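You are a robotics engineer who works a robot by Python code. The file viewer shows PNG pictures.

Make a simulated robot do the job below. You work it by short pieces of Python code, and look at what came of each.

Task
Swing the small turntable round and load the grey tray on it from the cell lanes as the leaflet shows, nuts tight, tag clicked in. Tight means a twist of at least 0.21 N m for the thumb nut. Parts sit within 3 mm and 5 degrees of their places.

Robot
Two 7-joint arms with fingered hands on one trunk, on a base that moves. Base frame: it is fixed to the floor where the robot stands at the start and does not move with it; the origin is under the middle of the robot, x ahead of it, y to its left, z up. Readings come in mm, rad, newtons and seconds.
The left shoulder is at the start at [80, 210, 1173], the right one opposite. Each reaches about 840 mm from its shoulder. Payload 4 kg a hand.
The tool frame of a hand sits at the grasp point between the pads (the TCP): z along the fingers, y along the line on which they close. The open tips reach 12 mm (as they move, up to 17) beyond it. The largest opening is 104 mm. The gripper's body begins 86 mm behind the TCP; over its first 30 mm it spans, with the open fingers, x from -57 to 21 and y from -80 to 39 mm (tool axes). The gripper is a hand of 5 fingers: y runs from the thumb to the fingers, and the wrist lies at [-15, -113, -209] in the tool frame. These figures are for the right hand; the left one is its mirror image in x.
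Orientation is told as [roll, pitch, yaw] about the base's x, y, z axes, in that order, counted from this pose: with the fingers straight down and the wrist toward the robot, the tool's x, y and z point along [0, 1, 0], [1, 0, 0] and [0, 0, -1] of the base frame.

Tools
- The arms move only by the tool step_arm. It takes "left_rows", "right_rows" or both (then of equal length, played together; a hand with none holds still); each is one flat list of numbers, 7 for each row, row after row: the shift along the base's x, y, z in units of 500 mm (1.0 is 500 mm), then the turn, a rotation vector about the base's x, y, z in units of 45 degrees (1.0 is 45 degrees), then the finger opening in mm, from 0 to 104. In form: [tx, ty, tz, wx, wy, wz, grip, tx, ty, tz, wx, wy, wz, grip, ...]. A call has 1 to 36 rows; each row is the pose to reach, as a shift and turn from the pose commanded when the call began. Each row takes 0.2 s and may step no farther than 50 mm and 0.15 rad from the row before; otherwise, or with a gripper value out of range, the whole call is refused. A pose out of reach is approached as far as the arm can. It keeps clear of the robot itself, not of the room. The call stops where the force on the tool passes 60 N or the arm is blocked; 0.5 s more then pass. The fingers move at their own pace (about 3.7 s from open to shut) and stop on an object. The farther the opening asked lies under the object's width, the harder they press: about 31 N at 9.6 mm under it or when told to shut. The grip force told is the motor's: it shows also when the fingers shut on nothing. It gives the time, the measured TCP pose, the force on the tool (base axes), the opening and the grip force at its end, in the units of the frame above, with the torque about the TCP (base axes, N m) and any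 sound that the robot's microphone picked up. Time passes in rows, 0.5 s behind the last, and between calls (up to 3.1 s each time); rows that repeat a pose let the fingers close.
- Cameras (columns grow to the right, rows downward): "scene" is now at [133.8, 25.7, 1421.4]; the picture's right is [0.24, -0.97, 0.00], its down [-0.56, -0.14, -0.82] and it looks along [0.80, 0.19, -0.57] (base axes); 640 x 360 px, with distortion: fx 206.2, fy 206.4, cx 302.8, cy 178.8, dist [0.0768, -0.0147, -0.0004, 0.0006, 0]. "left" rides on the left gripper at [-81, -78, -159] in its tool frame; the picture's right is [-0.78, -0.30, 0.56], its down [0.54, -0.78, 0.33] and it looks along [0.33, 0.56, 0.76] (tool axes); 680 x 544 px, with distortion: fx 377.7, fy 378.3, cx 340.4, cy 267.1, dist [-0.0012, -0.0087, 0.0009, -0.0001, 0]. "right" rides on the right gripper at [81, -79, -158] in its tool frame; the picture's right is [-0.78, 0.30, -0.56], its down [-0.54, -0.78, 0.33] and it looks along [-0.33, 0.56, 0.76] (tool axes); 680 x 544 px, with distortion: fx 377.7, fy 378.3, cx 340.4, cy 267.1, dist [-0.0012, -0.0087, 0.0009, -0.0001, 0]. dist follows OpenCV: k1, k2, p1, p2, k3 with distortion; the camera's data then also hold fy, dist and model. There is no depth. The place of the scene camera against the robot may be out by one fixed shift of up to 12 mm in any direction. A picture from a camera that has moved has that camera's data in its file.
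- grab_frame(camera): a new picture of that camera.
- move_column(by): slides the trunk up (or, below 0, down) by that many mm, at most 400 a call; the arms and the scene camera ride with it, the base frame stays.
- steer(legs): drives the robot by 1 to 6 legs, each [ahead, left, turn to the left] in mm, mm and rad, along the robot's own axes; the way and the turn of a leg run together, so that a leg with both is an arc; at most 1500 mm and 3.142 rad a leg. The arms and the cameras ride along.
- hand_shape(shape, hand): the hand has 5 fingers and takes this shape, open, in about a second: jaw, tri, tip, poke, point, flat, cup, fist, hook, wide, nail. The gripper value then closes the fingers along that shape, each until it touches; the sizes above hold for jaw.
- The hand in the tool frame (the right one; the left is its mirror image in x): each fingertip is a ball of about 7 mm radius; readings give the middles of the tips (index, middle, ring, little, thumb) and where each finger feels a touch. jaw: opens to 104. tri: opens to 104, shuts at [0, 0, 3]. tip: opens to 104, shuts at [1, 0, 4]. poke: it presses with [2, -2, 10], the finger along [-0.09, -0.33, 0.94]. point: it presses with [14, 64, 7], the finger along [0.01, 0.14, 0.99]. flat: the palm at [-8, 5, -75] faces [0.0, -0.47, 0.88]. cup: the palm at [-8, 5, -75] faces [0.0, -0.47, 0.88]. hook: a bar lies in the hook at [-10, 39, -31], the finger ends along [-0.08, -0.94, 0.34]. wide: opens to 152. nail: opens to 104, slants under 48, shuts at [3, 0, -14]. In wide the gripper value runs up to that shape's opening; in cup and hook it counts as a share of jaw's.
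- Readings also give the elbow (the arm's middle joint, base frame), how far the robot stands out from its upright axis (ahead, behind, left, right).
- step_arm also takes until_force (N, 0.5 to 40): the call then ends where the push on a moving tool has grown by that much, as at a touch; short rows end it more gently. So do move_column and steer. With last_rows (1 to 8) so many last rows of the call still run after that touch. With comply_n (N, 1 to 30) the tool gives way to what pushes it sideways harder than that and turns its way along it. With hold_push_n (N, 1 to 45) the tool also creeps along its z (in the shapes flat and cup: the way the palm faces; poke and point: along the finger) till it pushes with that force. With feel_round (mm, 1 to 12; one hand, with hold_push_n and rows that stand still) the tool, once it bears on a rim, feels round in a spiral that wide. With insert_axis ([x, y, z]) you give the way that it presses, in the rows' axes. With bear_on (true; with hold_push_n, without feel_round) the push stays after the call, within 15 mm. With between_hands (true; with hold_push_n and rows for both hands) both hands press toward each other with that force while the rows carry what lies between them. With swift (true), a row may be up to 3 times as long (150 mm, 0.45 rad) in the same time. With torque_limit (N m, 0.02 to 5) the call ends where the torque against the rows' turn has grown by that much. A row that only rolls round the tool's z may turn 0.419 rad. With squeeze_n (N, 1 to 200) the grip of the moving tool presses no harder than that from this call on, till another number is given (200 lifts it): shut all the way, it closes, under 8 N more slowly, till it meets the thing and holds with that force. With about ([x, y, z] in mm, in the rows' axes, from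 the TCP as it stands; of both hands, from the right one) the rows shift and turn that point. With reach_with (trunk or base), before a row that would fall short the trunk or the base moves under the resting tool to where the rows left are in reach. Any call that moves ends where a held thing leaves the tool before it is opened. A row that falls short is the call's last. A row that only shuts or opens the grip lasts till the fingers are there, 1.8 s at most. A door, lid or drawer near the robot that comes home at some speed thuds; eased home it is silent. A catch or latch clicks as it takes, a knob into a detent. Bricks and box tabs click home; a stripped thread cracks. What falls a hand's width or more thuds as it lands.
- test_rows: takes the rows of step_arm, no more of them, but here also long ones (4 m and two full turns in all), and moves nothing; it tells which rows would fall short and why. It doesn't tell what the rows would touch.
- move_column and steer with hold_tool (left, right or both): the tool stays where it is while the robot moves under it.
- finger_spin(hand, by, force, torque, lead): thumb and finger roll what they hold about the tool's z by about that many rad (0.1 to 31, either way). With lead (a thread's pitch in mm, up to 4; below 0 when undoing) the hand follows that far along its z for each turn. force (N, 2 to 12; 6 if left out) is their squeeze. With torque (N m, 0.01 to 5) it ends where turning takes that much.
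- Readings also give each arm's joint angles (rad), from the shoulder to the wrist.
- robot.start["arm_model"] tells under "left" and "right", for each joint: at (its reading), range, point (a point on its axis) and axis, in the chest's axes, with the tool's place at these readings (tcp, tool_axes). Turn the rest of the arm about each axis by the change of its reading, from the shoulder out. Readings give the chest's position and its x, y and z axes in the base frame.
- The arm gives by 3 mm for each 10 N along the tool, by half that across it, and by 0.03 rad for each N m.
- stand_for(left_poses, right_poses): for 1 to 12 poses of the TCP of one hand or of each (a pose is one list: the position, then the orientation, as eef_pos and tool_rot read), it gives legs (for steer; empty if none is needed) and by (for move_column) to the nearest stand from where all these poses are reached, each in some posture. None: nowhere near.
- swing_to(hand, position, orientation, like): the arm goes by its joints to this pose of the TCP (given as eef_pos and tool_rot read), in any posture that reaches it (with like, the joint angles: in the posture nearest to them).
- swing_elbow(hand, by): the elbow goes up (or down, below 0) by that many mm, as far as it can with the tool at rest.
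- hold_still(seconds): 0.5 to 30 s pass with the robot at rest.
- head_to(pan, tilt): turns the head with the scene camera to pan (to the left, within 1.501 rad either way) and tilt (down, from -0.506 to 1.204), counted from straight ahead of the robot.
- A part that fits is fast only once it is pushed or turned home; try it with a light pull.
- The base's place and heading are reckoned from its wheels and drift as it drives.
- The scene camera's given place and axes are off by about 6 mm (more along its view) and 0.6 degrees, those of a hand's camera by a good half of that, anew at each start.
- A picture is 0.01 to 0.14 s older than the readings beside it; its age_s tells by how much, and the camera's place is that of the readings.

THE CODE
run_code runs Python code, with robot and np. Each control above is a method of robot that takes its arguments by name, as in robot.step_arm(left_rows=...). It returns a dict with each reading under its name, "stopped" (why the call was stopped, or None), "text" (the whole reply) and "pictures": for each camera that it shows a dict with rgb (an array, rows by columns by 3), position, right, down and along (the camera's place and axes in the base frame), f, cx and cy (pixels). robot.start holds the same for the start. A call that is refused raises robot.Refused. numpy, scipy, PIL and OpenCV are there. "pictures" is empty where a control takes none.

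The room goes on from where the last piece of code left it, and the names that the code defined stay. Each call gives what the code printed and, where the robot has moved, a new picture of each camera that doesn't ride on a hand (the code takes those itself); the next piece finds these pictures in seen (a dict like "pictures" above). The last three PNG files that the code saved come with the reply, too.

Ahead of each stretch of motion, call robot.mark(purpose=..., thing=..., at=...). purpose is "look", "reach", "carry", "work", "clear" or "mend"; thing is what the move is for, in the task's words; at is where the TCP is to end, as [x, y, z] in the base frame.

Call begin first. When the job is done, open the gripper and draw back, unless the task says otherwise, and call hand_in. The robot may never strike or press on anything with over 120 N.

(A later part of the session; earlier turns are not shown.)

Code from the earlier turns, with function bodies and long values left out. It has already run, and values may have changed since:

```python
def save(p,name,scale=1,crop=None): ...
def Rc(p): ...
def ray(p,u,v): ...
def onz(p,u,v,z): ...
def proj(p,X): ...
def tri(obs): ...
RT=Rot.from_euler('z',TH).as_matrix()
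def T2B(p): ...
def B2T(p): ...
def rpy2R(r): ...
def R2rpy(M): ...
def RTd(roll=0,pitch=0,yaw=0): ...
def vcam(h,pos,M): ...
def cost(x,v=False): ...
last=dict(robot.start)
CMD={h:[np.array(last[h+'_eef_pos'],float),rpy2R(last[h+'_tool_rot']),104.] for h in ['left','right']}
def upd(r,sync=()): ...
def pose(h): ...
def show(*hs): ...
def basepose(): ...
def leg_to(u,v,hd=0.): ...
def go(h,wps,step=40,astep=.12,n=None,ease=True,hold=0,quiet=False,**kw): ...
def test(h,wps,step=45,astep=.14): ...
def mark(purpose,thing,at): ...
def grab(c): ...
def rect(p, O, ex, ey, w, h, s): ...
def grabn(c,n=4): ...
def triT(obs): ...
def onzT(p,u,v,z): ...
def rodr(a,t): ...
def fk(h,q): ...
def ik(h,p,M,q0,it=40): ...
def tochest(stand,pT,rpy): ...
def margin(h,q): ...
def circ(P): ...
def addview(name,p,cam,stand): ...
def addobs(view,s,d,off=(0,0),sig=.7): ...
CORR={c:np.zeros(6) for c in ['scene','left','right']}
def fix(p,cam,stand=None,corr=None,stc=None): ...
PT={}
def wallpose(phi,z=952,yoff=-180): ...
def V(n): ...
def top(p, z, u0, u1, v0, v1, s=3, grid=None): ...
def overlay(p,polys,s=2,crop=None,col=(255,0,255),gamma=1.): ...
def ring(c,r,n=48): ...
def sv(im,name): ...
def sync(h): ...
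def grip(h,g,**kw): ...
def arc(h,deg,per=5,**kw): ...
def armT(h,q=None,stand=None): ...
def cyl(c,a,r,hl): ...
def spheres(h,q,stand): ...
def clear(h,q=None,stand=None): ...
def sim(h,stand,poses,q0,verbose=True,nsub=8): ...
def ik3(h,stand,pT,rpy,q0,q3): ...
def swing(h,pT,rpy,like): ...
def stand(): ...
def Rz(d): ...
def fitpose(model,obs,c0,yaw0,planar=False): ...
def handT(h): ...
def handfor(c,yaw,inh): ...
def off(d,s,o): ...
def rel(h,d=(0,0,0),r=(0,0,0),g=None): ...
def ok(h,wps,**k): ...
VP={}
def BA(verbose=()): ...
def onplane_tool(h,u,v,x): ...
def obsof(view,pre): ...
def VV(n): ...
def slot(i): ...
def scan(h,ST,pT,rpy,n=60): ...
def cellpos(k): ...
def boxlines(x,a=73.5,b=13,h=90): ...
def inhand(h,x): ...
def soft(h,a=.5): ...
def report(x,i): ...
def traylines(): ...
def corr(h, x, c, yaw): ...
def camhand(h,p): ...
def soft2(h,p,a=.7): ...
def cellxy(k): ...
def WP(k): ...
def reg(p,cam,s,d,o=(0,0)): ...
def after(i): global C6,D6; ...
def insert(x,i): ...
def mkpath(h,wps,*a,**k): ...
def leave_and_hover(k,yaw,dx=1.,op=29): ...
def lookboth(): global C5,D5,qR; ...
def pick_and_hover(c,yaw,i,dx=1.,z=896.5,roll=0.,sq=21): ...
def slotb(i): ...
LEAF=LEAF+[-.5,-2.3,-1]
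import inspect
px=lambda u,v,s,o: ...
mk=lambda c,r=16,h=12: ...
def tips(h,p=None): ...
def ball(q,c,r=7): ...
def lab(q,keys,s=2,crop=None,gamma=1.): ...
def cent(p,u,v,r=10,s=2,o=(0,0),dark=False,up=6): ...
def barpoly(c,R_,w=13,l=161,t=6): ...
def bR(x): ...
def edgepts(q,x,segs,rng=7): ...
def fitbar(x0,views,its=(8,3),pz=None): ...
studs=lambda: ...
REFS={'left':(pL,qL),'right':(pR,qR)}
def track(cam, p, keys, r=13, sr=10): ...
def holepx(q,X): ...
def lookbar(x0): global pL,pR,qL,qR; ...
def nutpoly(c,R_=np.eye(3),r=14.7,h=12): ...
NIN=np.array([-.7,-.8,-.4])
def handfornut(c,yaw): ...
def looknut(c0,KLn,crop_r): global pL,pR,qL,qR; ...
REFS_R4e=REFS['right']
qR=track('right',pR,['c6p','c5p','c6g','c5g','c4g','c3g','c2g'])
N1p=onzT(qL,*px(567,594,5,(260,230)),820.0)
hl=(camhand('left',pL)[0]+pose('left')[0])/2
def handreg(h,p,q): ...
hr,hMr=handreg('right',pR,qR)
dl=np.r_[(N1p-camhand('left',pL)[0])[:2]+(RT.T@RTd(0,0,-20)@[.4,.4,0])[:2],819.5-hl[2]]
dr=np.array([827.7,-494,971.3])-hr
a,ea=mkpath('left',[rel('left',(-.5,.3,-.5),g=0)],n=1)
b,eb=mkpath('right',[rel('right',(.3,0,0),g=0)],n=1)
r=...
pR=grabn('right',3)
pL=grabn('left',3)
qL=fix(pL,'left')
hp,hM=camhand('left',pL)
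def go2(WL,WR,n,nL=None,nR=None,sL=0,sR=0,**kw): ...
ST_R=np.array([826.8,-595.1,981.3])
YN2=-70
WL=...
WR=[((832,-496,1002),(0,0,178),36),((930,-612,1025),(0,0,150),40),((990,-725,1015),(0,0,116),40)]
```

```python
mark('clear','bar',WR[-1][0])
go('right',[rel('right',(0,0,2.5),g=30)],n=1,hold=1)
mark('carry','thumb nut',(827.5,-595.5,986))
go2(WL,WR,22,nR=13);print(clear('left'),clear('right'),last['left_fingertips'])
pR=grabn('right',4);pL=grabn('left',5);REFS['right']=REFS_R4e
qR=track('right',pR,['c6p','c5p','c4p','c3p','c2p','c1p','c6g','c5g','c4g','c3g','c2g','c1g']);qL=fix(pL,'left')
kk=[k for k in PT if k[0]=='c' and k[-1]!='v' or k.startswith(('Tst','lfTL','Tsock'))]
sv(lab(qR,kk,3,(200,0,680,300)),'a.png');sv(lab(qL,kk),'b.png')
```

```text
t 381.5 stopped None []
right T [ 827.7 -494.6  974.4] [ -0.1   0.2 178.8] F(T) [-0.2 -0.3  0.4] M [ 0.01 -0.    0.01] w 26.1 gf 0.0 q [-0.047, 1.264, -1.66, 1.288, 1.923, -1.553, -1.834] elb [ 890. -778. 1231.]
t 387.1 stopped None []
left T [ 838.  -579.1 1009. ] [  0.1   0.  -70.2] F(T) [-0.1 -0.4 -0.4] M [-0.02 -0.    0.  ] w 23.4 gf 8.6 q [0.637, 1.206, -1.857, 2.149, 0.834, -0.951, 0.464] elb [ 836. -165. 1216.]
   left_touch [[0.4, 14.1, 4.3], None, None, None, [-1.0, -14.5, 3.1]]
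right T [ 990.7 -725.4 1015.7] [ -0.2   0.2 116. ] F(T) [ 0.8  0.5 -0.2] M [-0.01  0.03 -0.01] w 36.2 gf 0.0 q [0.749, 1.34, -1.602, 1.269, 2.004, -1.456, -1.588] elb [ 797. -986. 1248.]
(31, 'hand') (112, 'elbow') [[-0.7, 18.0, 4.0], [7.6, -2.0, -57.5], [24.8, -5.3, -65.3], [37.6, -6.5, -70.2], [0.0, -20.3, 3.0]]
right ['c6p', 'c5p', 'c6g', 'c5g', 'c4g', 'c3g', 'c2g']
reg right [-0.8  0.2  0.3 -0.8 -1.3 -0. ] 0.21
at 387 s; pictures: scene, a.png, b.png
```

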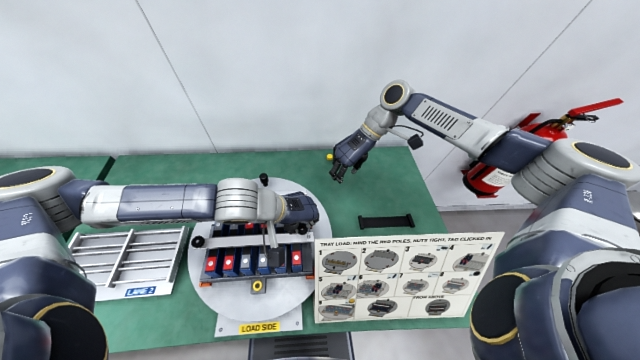

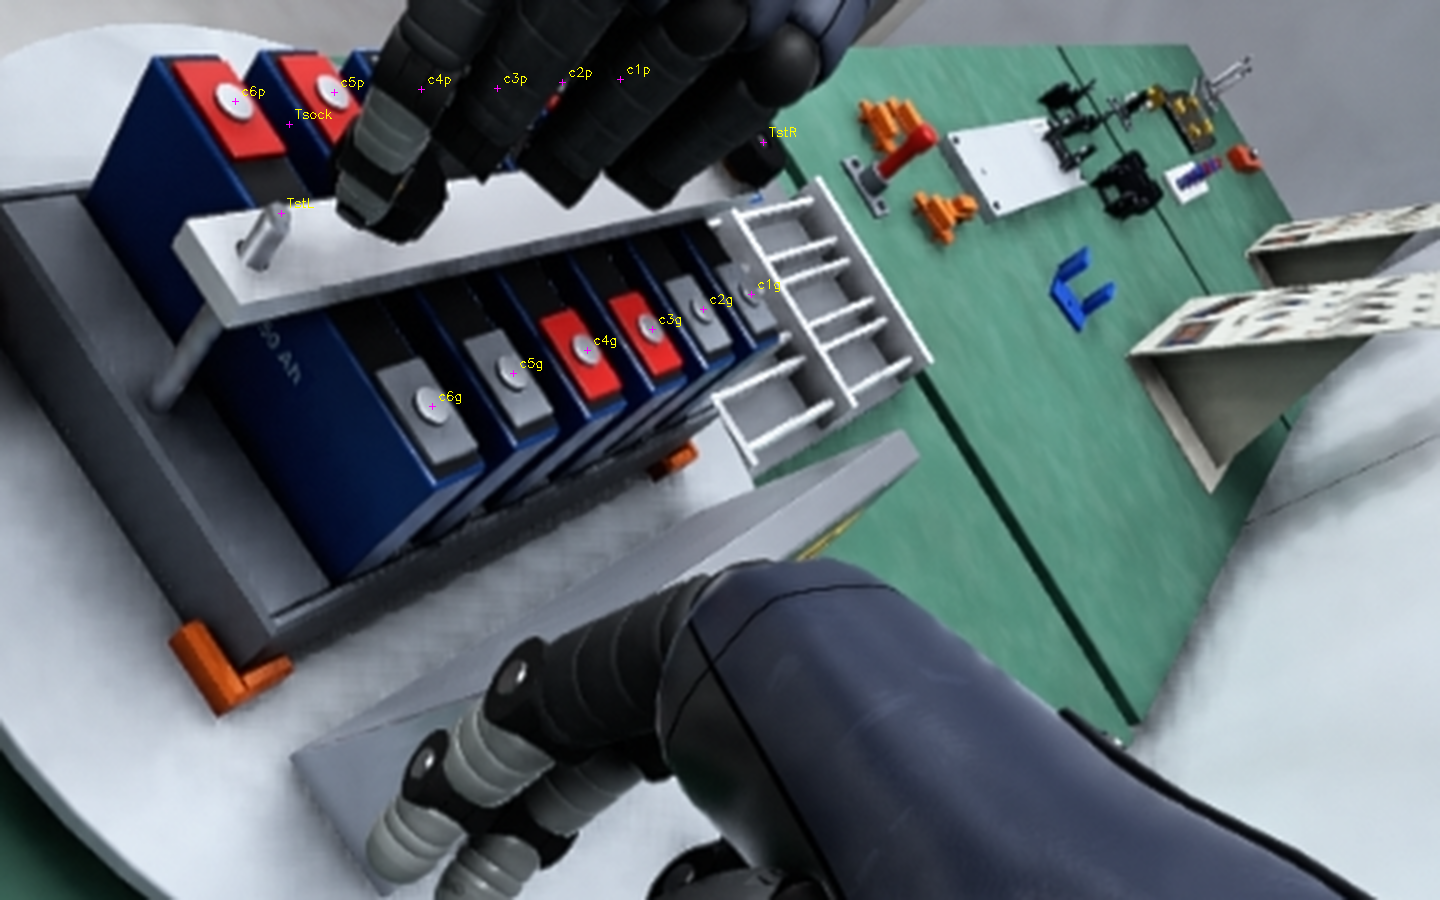

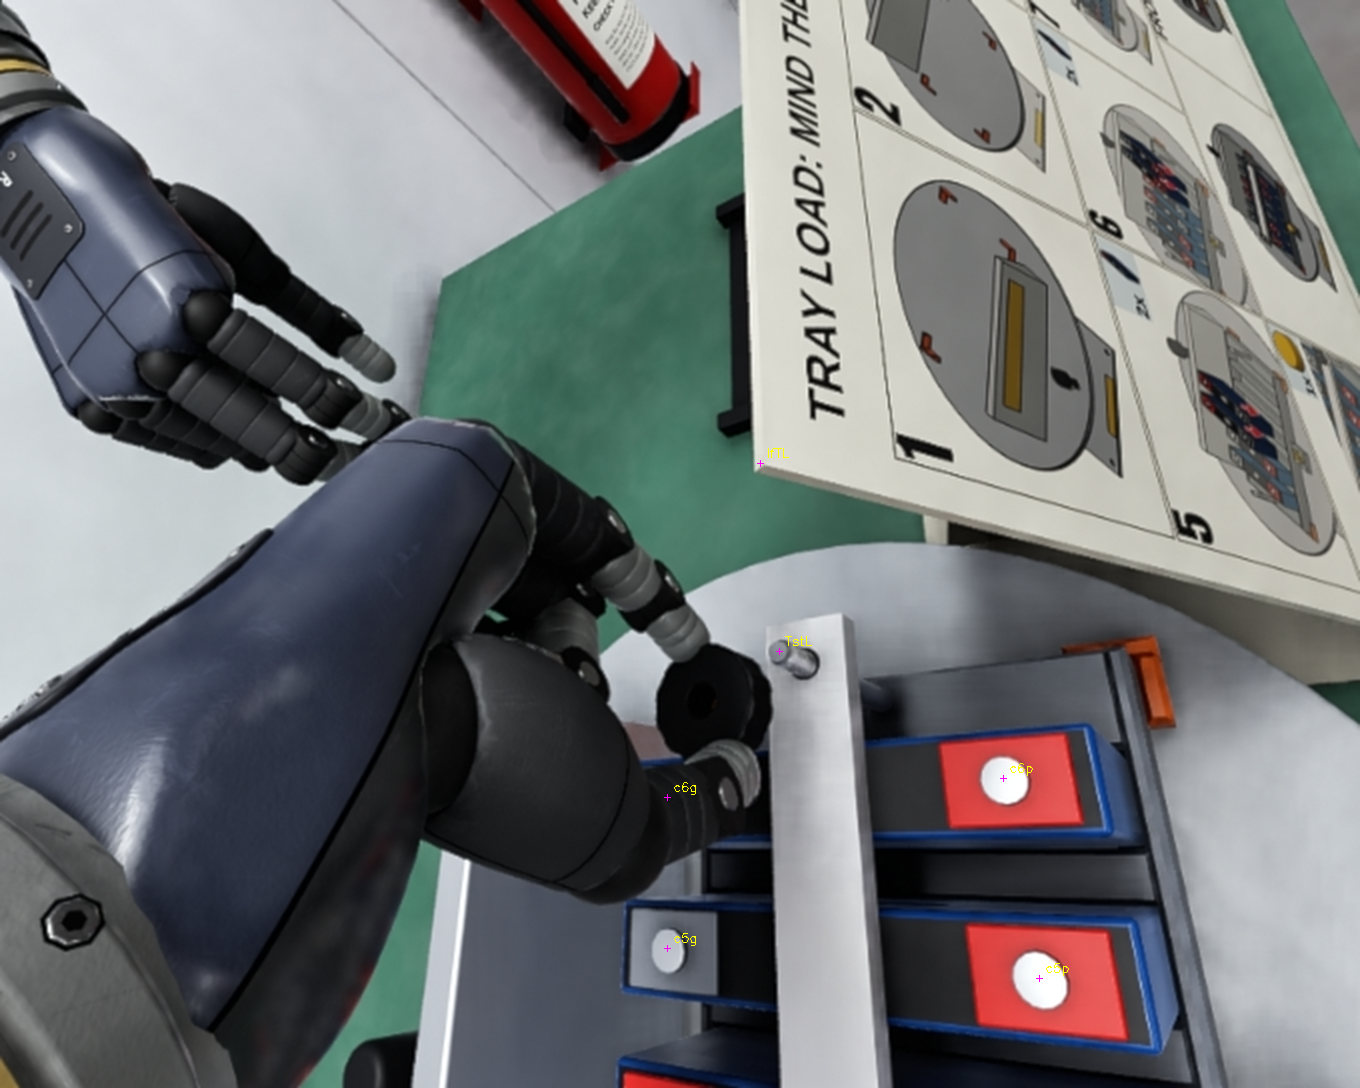

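```python
a=overlay(qL,[ring(ST_R,3.2)],8,(320,300,420,400),gamma=.5);b=overlay(qR,[ring(ST_R,3.2)],8,(265,20,365,120),gamma=.6)
sv(np.hstack([a,b]),'a.png')
```

```text
at 387 s; pictures: a.png
```

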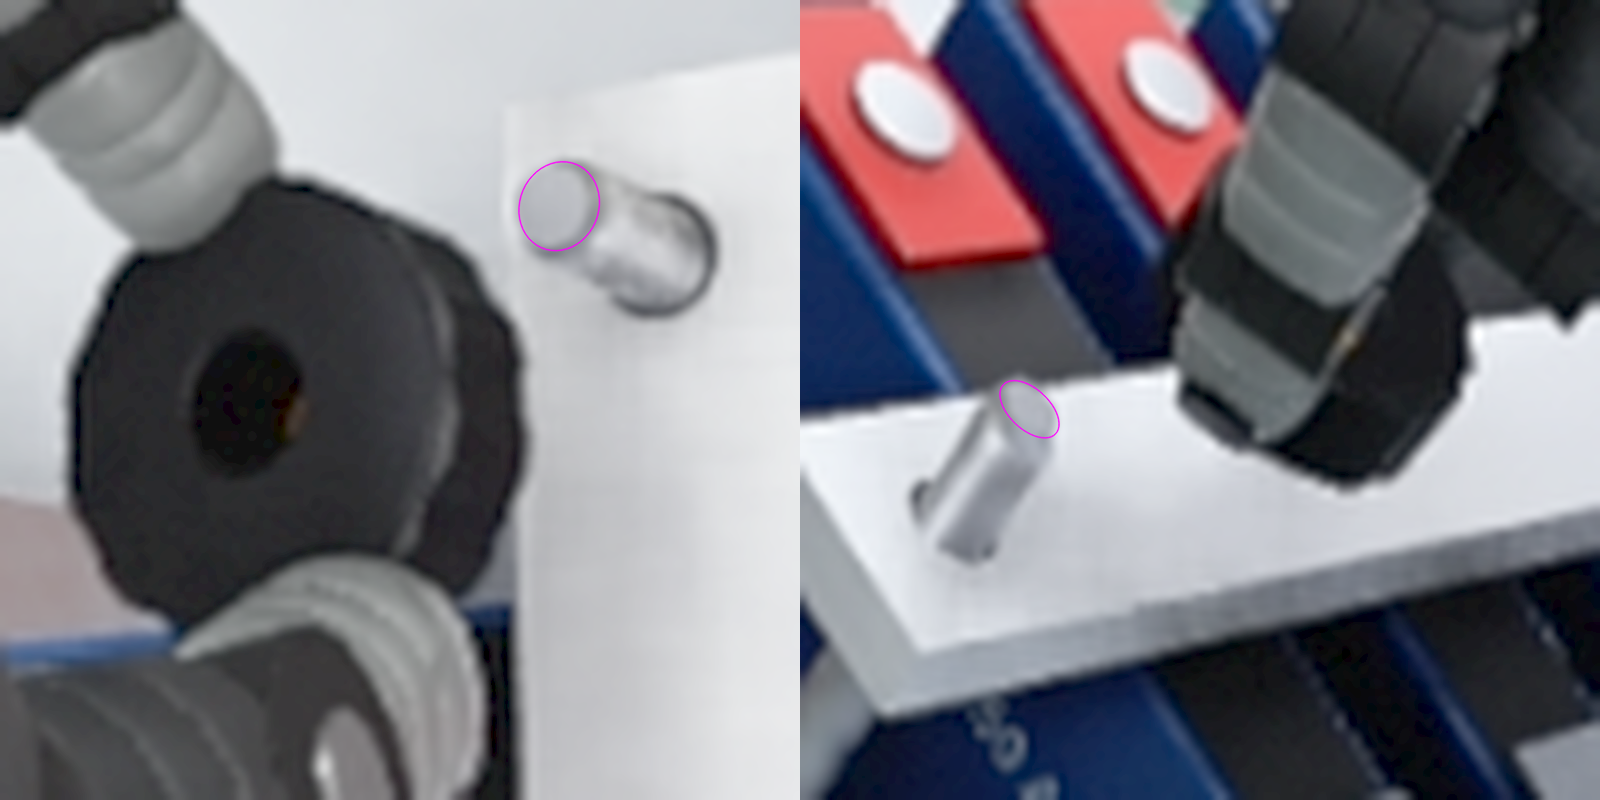

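```python
dL=dict(c6p=(1005,780),c5p=(1040,980),c5g=(668,951),TstL=(778,651.5),TtrBL=(1127,646))
qL=reg(pL,'left',2,dL);REFS['left']=(pL,qL);REFS['right']=(pR,qR)
s=triT([(qL,*px(555,206,8,(320,300))),(qR,*px(226,408,8,(265,20)))]);print(s);ST_R=s[0]
hp,hM=handreg('left',pL,qL);c=onzT(qL,*px(248,403,8,(320,300)),hp[2]+.2);NIN=hM.T@(c-hp);print(hp,c,NIN)
d=ST_R+[0,0,20.5]-c;print(d)
go('left',[rel('left',d)],n=4);print(clear('left'))
KLn=['c6p','c5p','c5g','TtrBL'];CRR=(262,20,342,100)
hp,hM,c=looknut(ST_R,KLn,CRR)
sv(overlay(qL,[ring(ST_R-[0,0,z],4) for z in (0,15.7,40,84)]+[ring(c,4.5)],4,(200,200,480,430),gamma=.7),'b.png')
```

```text
reg left [ 0.3 -0.   0.6  0.8 -1.7 -0.2] 1.01
(array([ 826.9, -595.5,  981.5]), [0.2, 0.2])
[ 837.438 -579.377 1007.487] [ 836.7 -578.1 1007.7] [-0.258 -1.452 -0.214]
[ -9.8 -17.4  -5.7]
t 388.2 stopped None []
left T [ 826.2 -595.1 1004. ] [  0.1   0.  -70.2] F(T) [0.2 0.3 1.2] M [ 0.01  0.02 -0.02] w 23.4 gf 8.2 q [0.562, 1.157, -1.854, 2.136, 0.763, -0.993, 0.527] elb [ 842. -189. 1203.]
   left_touch [[-0.2, 13.8, 4.5], None, None, None, [-0.7, -14.7, 3.3]]
(21, 'hand')
left ['c6p', 'c5g', 'TtrBL']
reg left [-0.2  0.5  0.9 -1.2 -0.   1.9] 0.91
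right ['c6p', 'c3p', 'c1p', 'c6g', 'c5g', 'c4g', 'c3g', 'c2g', 'c1g']
reg right [-0.1  0.8 -0.1  0.3 -2.3 -2.2] 2.4
hand [ 827.63 -595.87 1001.81] [  0.2    0.14 -70.21] nut top (if as gripped) - stud [-0.01  0.91 20.53]
at 388 s; pictures: scene, a.png, b.png
```

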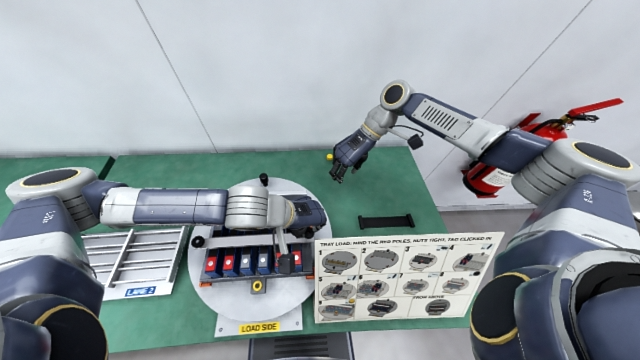

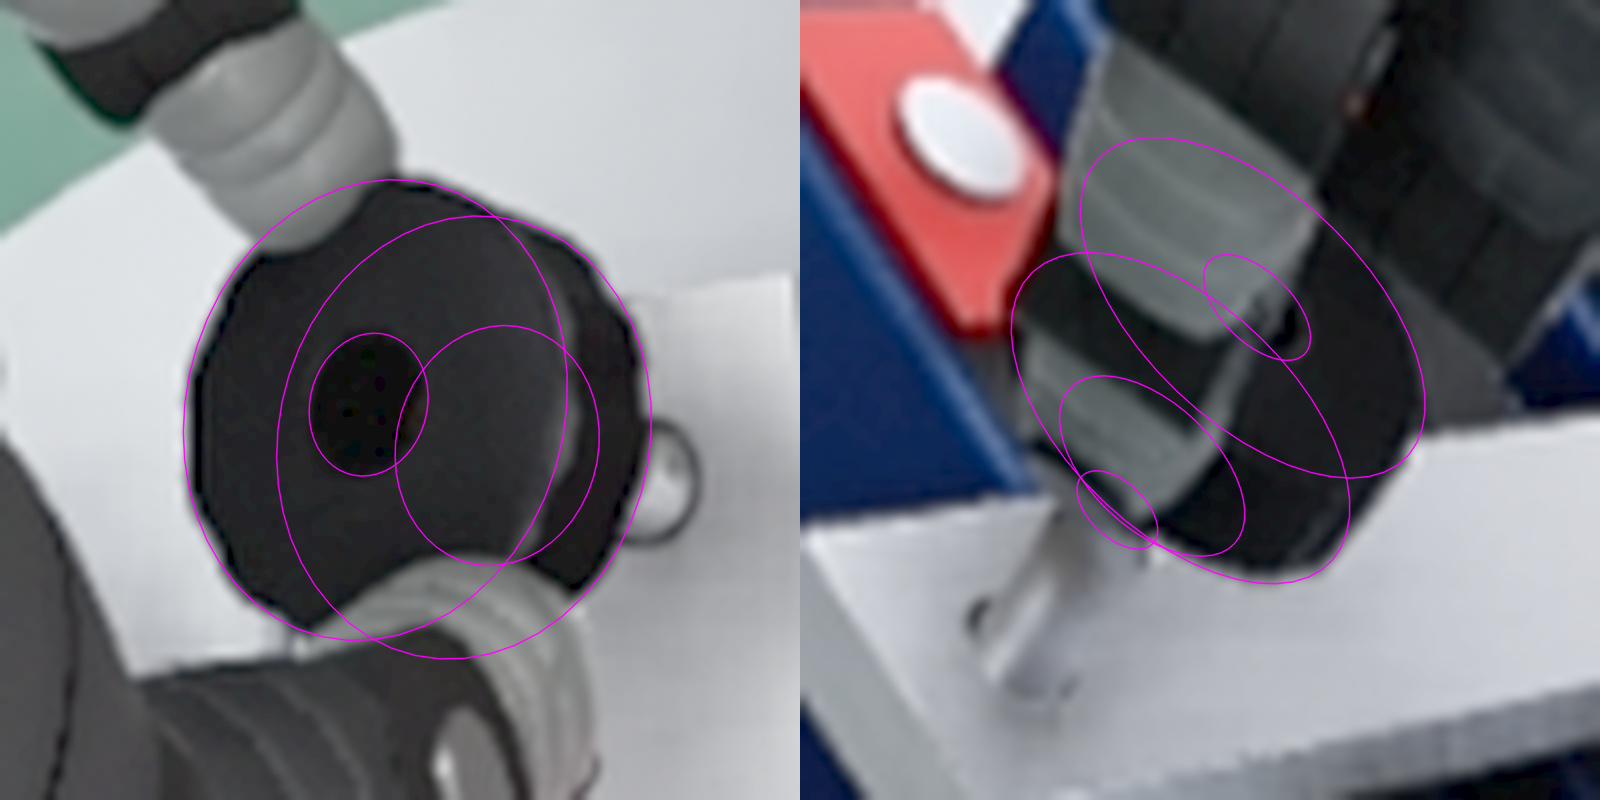

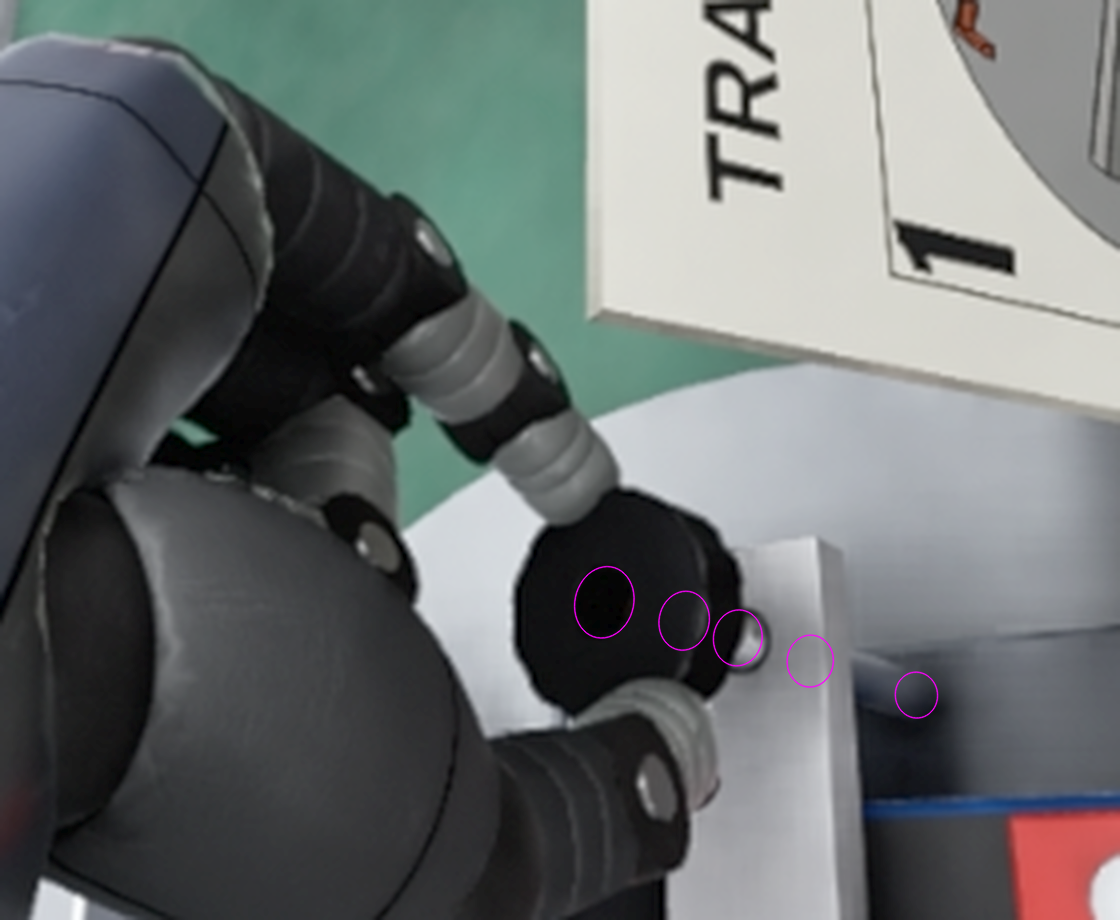

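```python
src=inspect.getsource(looknut).replace("['c6p','c5p','c4p','c3p','c2p','c1p','c6g','c5g','c4g','c3g','c2g','c1g']","KRn");exec(src)
KRn=['c6p','c6g','c5g','c4g','c3g','c2g','c1g']
def trimdown(h,d,dz,fr,uf):
    a=rel(h,d);b=rel(h,np.array(d,float)+[0,0,dz])
    ra,_=mkpath(h,[a],n=1);rb,end=mkpath(h,[b],n=1)
    rows=list(ra)+[ra[-1]+(rb[-1]-ra[-1])*f for f in fr]
    r=robot.step_arm(**{h+'_rows':[float(x) for x in np.ravel(rows)]},until_force=uf);CMD[h]=end;upd(r,sync=[h] if r['stopped'] else []);show(h)
trimdown('left',(0,-.6,-1),-18,np.linspace(0,1,12)[1:],2.8)
hp,hM,c=looknut(ST_R,KLn,CRR);print(clear('left'))
```

```text
t 391.1 stopped stopped in row 12 (left hand): the force on the tool changed by as much as was asked; the commanded pose now lies on the row's line, as far along as the tool got []
left T [ 826.3 -597.1  988. ] [  0.1   0.  -70.2] F(T) [0.5 0.5 0.3] M [0.01 0.01 0.02] w 23.5 gf 8.1 q [0.572, 1.122, -1.897, 2.108, 0.717, -0.965, 0.52] elb [ 838. -187. 1196.]
   left_touch [[-0.2, 12.4, 3.4], None, None, None, [-1.2, -15.0, 3.1]]
left ['c6p', 'c5g', 'TtrBL']
reg left [ 0.1  0.3  1.4 -1.1 -0.5  0.9] 0.7
right ['c6g', 'c5g', 'c4g', 'c3g', 'c2g', 'c1g']
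reg right [-0.6  0.3  0.2 -0.9 -1.5 -0.5] 0.05
hand [ 827.91 -596.88  986.25] [  0.17   0.19 -70.09] nut top (if as gripped) - stud [ 0.28 -0.1   4.97]
(22, 'hand')
at 391 s; pictures: scene, a.png
```

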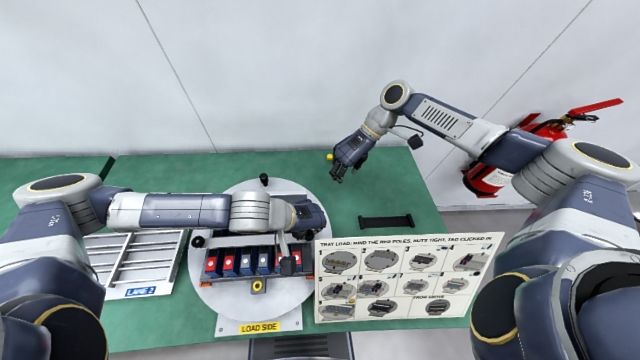

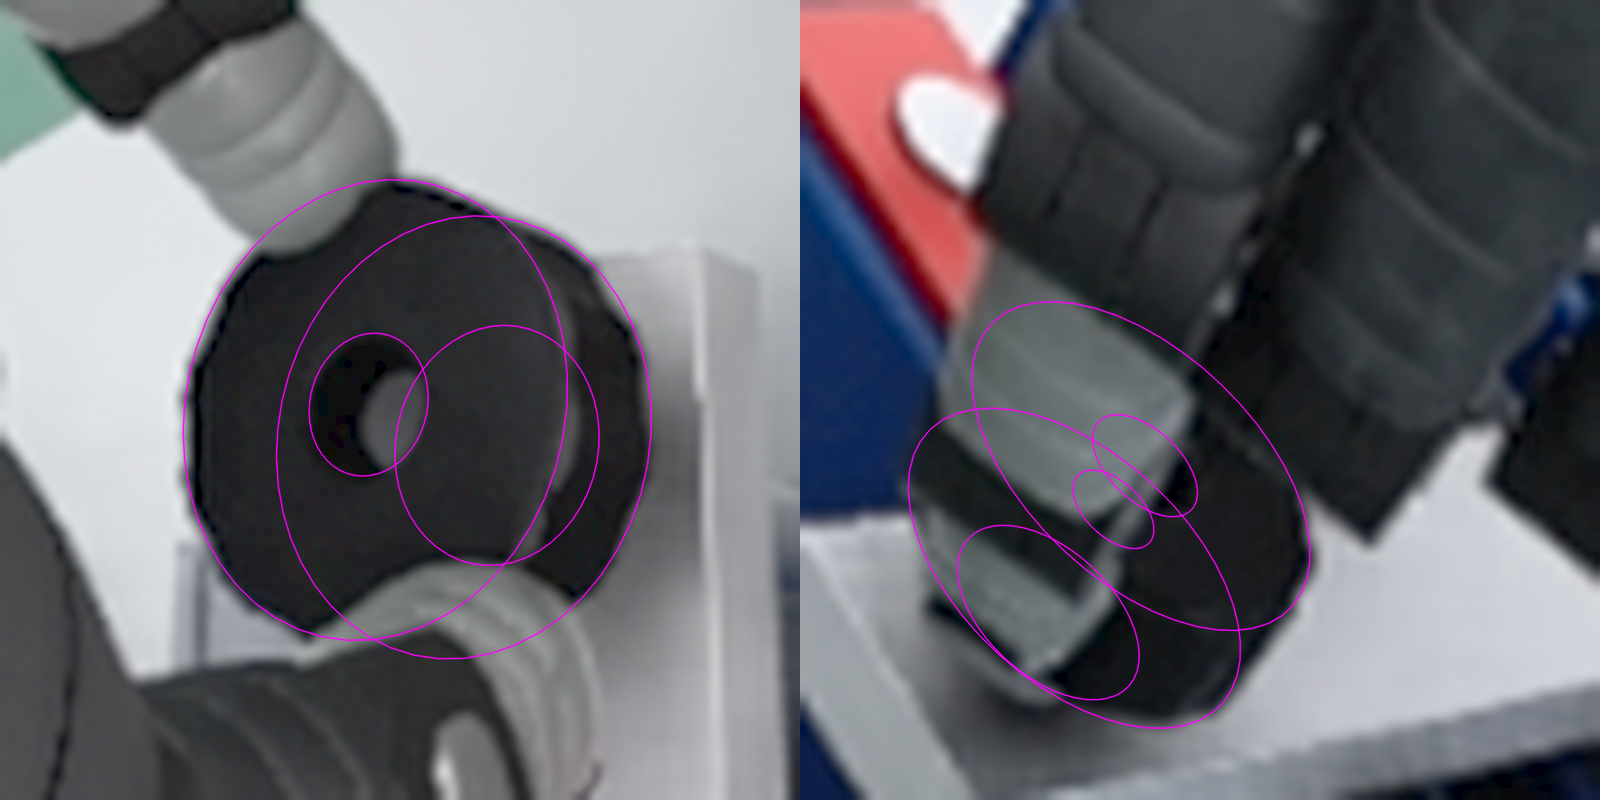

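```python
mark('work','thumb nut',(827.8,-596.8,981.5))
r=robot.finger_spin(hand='left',by=17.5,lead=1.8,torque=.12);upd(r,sync=['left']);show('left');print(r['text'].split('head pan')[1], r['stopped'])
hp,hM,c=looknut(ST_R,KLn,CRR);print(clear('left'),last['left_fingertips'])
sv(np.vstack([overlay(REFS['right'][1],[],6,(245,20,485,120),gamma=.7),overlay(qR,[],6,(245,20,485,120),gamma=.7)]),'b.png')
```

```text
t 442.6 stopped None []
left T [ 825.5 -596.8  981.9] [  0.1   0.  -70.2] F(T) [0.  0.4 0.2] M [ 0.01 -0.02  0.01] w 31.4 gf 0.1 q [0.578, 1.112, -1.913, 2.1, 0.702, -0.955, 0.517] elb [ 836. -185. 1192.]
, tilt: [-0.051, 0.977]
fingers rolled: 17.453
strokes: 26 None
left ['c6p', 'c5g', 'TtrBL']
reg left [-0.7  0.3  2.  -1.1 -0.4  1. ] 0.69
right ['c6g', 'c5g', 'c4g', 'c3g', 'c2g', 'c1g']
reg right [-0.7  0.2  0.1 -0.9 -1.6 -0.3] 0.14
hand [ 827.66 -596.78  981.12] [  0.23   0.14 -70.16] nut top (if as gripped) - stud [ 0.02 -0.   -0.16]
(21, 'hand') [[-1.2, 21.1, 3.6], [8.3, -2.8, -49.7], [24.4, -6.1, -59.1], [36.7, -6.6, -64.4], [0.3, -24.8, 2.5]]
at 443 s; pictures: scene, a.png, b.png
```

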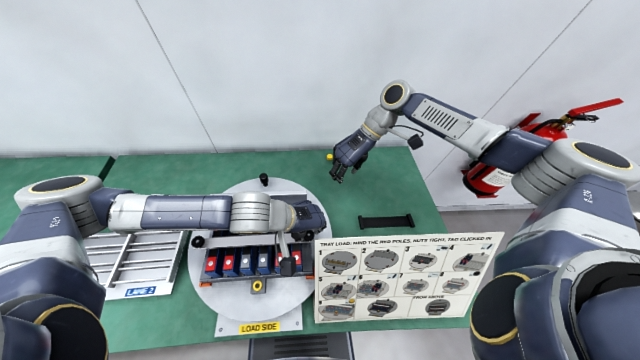

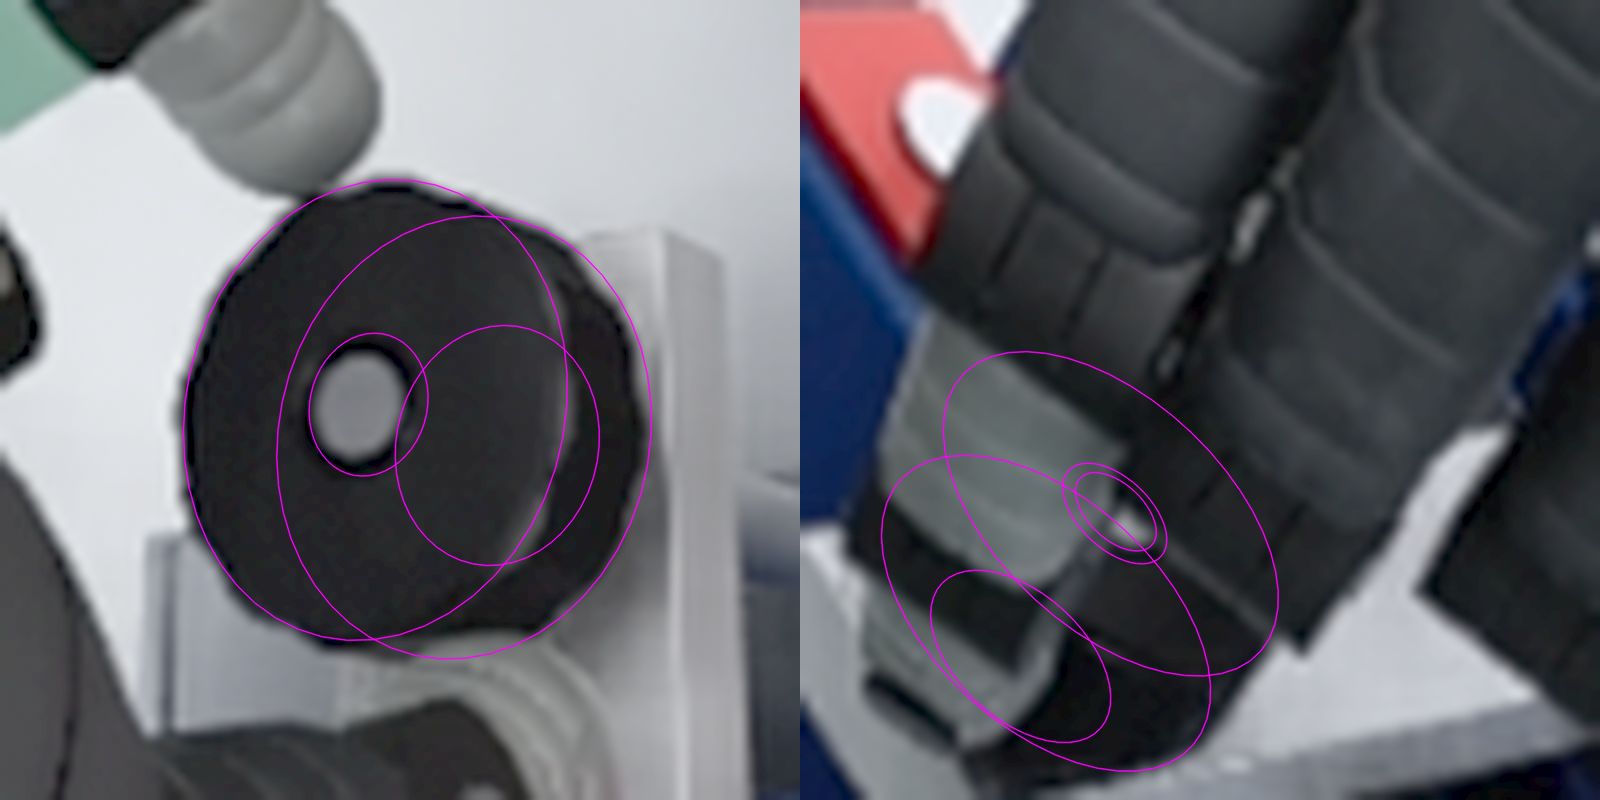

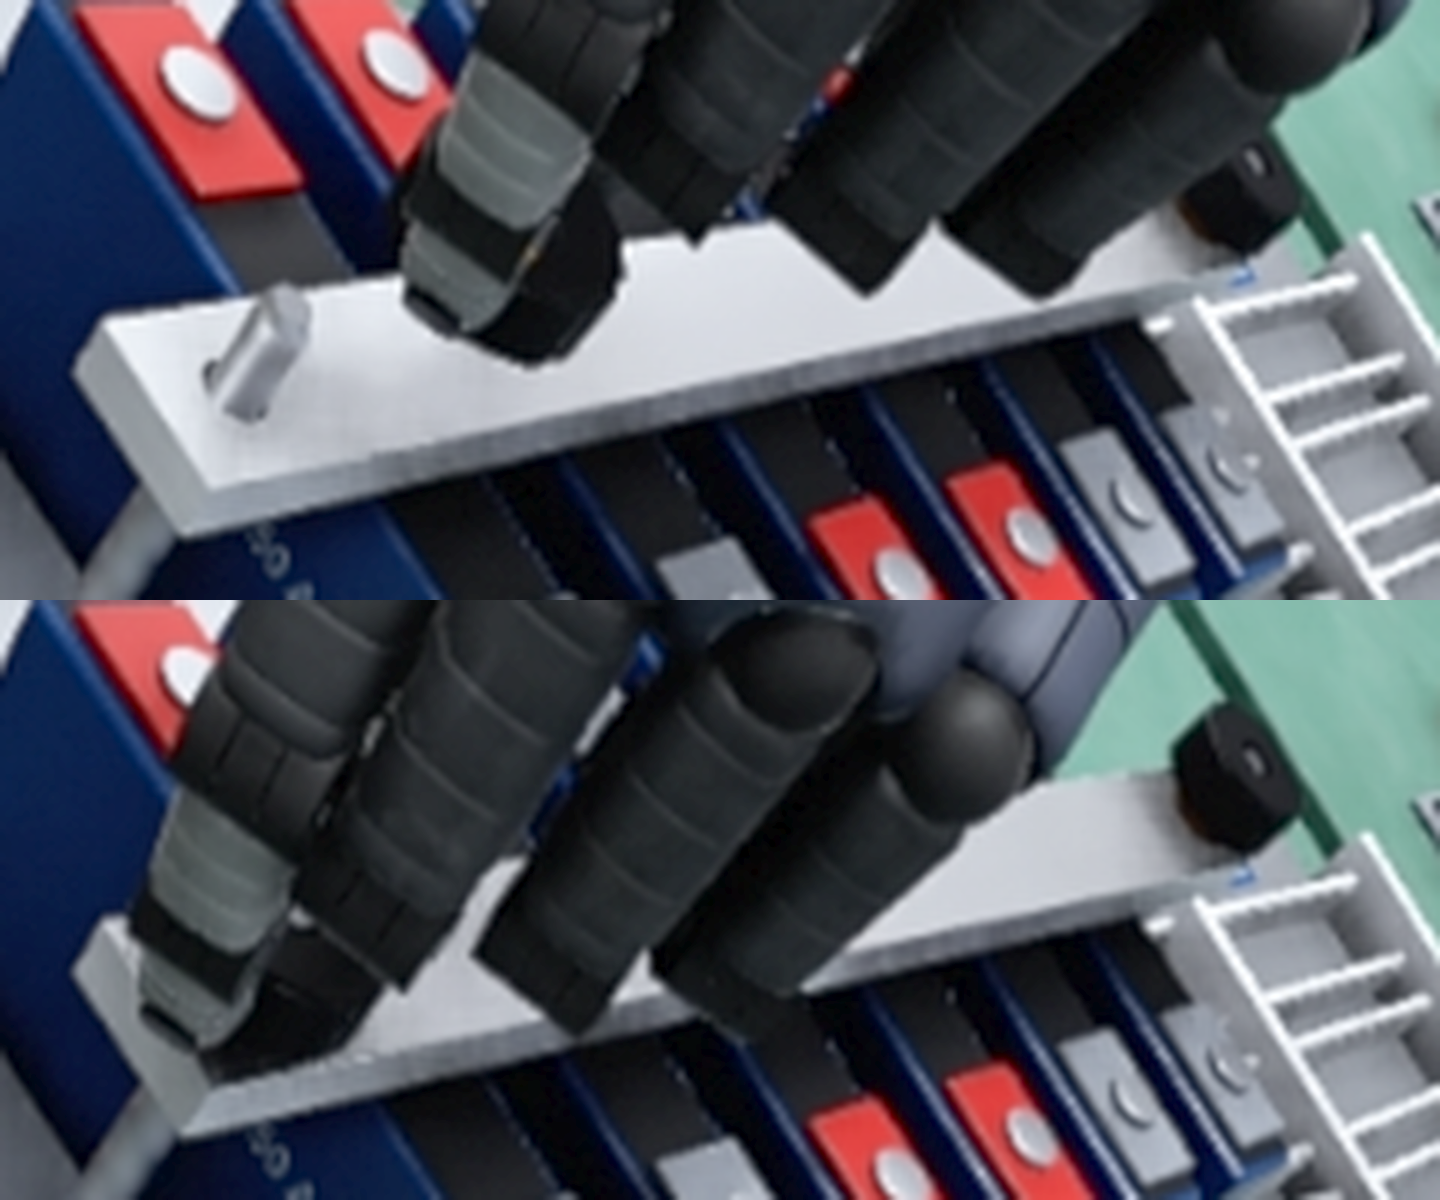

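```python
pL0=pL
r=robot.finger_spin(hand='left',by=7,lead=1.25,torque=.12);upd(r,sync=['left']);show('left');print(r['text'].split('head pan')[1], r['stopped'])
hp,hM,c=looknut(ST_R,KLn,CRR);print(clear('left'),last['left_fingertips'])
sv(np.vstack([overlay(REFS['right'][1],[],6,(245,20,485,120),gamma=.7),overlay(qR,[],6,(245,20,485,120),gamma=.7)]),'b.png')
```

```text
t 475.6 stopped the grip shut on nothing []
left T [ 821.8 -599.2  991.2] [   0.6   -0.7 -135.7] F(T) [ 1.2  1.1 -0.8] M [-0.01  0.02  0.  ] w 6.7 gf 8.9 q [0.391, 1.122, -1.628, 1.695, 1.698, -1.241, -1.129] elb [ 857. -231. 1188.]
   left_touch [[3.7, 8.2, 11.6], None, None, None, [3.6, -20.8, 10.8]]
, tilt: [-0.051, 0.977]
fingers rolled: 5.777
strokes: 9
stopped: the grip shut on nothing the grip shut on nothing
left ['c6p', 'c5p']
reg left [ 0.9 -0.5  0.   0.8  1.   0. ] 0.34
right ['c6g', 'c5g', 'c4g', 'c3g', 'c2g']
reg right [-0.9 -0.2  0.  -0.6 -2.1  0.2] 0.27
hand [ 821.22 -598.4   989.37] [   0.59   -0.62 -135.69] nut top (if as gripped) - stud [-4.82 -1.7   8.07]
(1, 'hand') [[-2.0, 5.9, 4.2], [8.2, -1.9, -59.5], [25.1, -4.4, -64.4], [37.4, -5.9, -70.4], [-0.9, -17.7, 2.8]]
at 476 s; pictures: scene, a.png, b.png
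```

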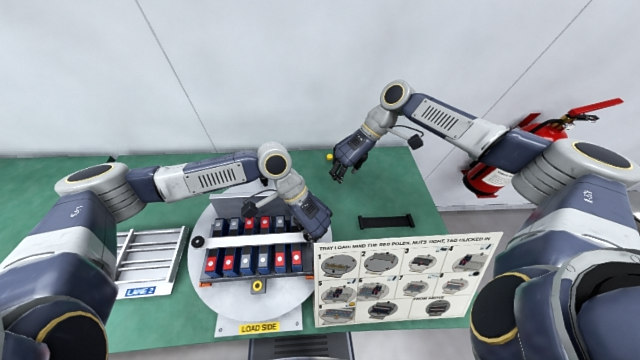

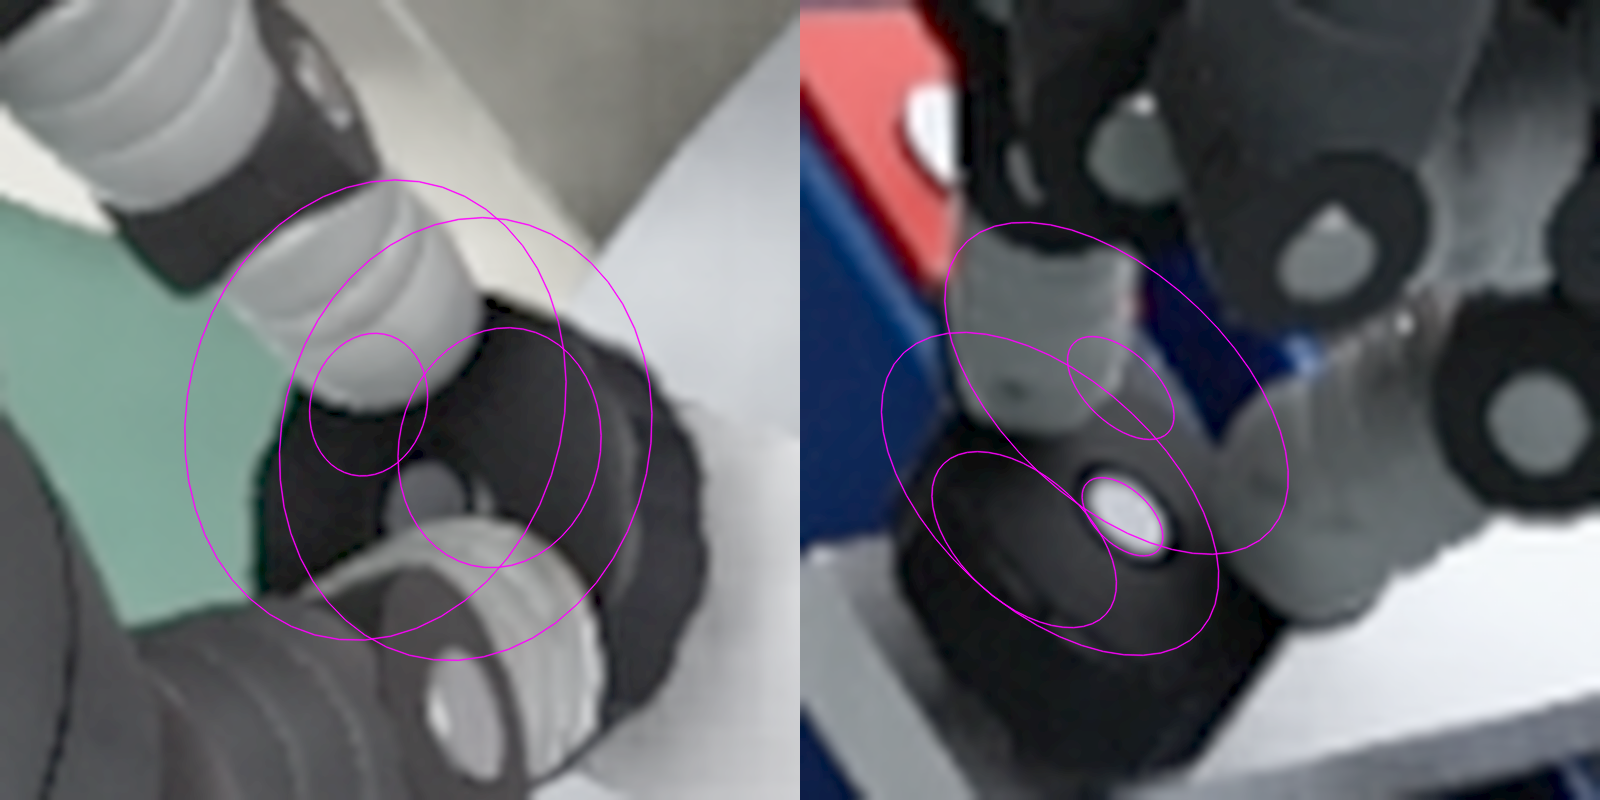

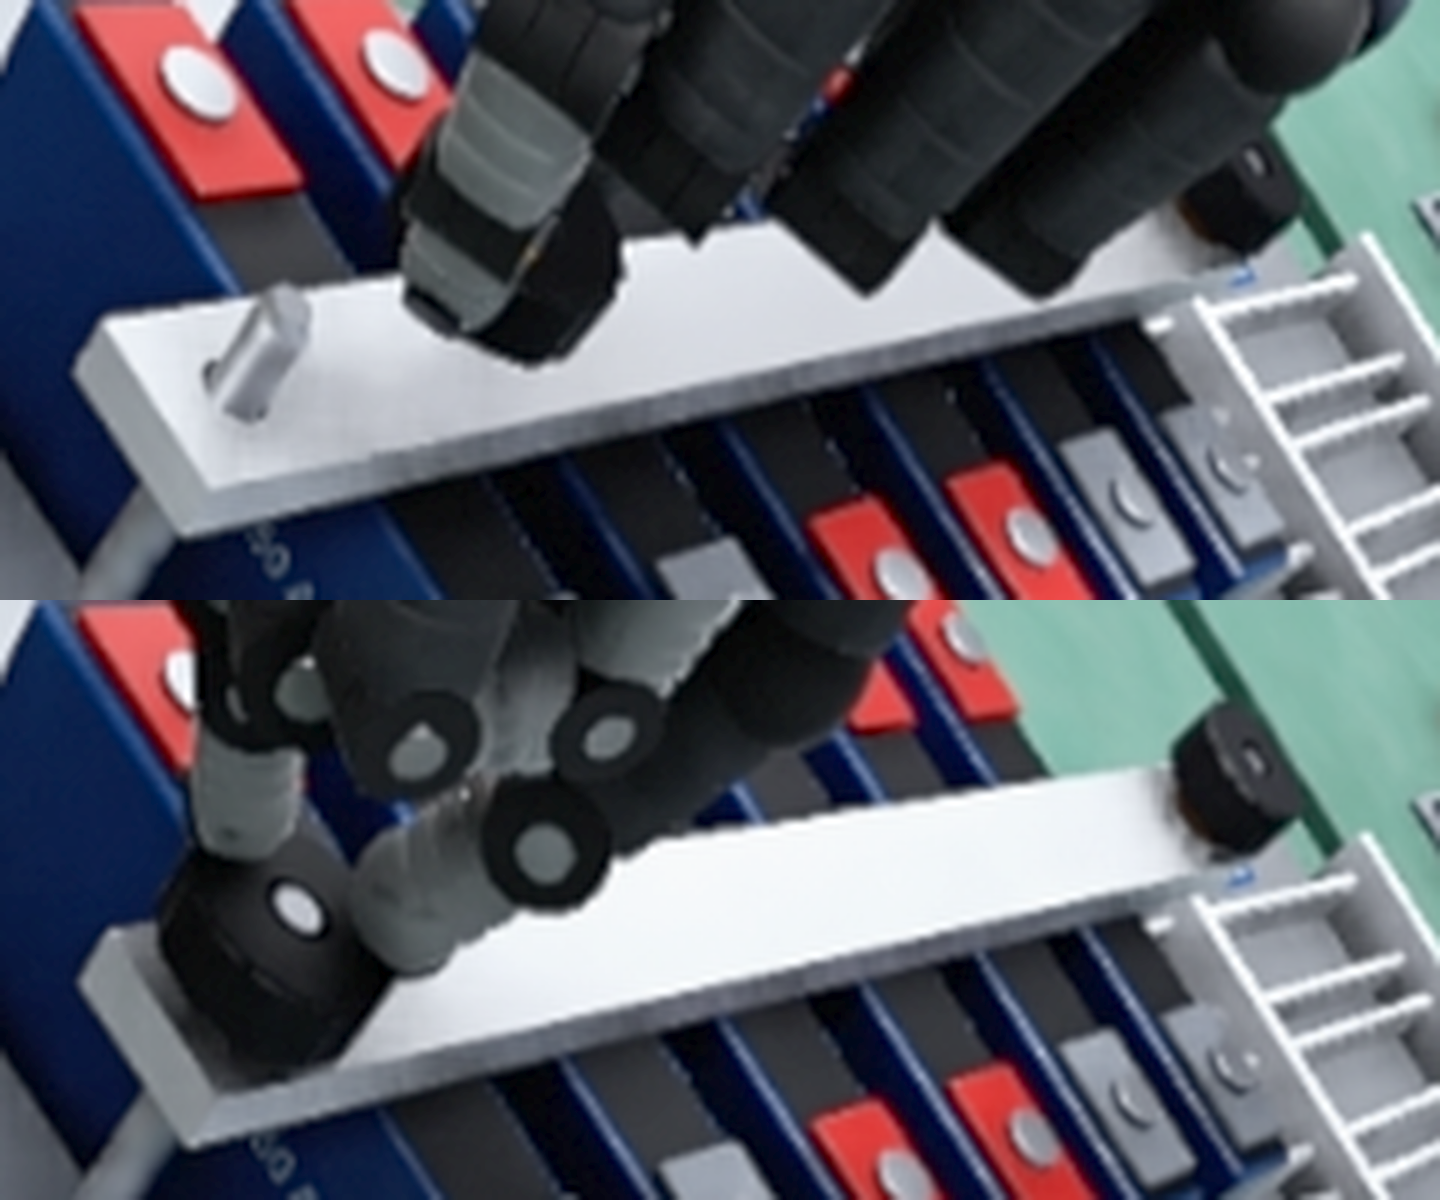

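```python
print(last['text'])
pS=grabn('scene',4);qS=fix(pS,'scene',None,CORR['scene']+VP['S4a'])
sv(lab(qS,['lfTL','lfTR','lfBL','lfBR','scL','scR','Tsock','tag','TstR'],5,(230,190,520,350)),'a.png')
sv(lab(qL,['lfTL','lfBL','c6p','c5p','TstL']),'b.png');save(pR,'c.png',2)
```

```text
t: 475.6
left_eef_pos: [961.1, -332.7, 991.2]
left_tool_rot: [0.01, -0.012, -2.072]
left_wrist_force: [0.8, 1.4, -0.8]
left_mean force: [0.76, -0.56, 1.72]
left_ft_torque: [-0.02, 0.02, 0.0]
left_width: 6.7
left_grip_force: 8.9
left_shape: tip
left_fingertips: [[-2.0, 5.9, 4.2], [8.2, -1.9, -59.5], [25.1, -4.4, -64.4], [37.4, -5.9, -70.4], [-0.9, -17.7, 2.8]]
left_touch: [[3.7, 8.2, 11.6], -, -, -, [3.6, -20.8, 10.8]]
left_joint angles: [0.391, 1.122, -1.628, 1.695, 1.698, -1.241, -1.129]
left_elbow: [887.3, 29.5, 1188.4]
right_eef_pos: [1159.7, -404.6, 1015.6]
right_tool_rot: [-0.004, 0.004, 2.321]
right_wrist_force: [0.2, -0.1, 0.4]
right_mean force: [-0.05, 0.03, 0.05]
right_ft_torque: [0.02, 0.01, -0.03]
right_width: 36.2
right_grip_force: 0.0
right_shape: tri
right_fingertips: [[7.7, 26.7, 4.1], [-8.0, 26.4, 3.1], [-25.6, -6.9, -55.4], [-35.8, -7.5, -62.4], [-0.9, -26.3, 3.6]]
right_joint angles: [0.75, 1.34, -1.602, 1.271, 2.004, -1.456, -1.587]
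right_elbow: [1051.0, -710.1, 1248.2]
trunk travel left (down, up): [-694.0, 146.0]
robot x, y, heading: [665.7, -375.4, 0.271]
stands out: [585.0, 270.0, 392.0, 492.0]
chest position: [671.4, -374.6, 1320.1]
chest axes: [[0.9632, 0.2686, -0.003], [-0.2686, 0.9632, 0.0007], [0.003, 0.0002, 1.0]]
head pan, tilt: [-0.051, 0.977]
fingers rolled: 5.777
strokes: 9
stopped: the grip shut on nothing
at 476 s; pictures: a.png, b.png, c.png
```

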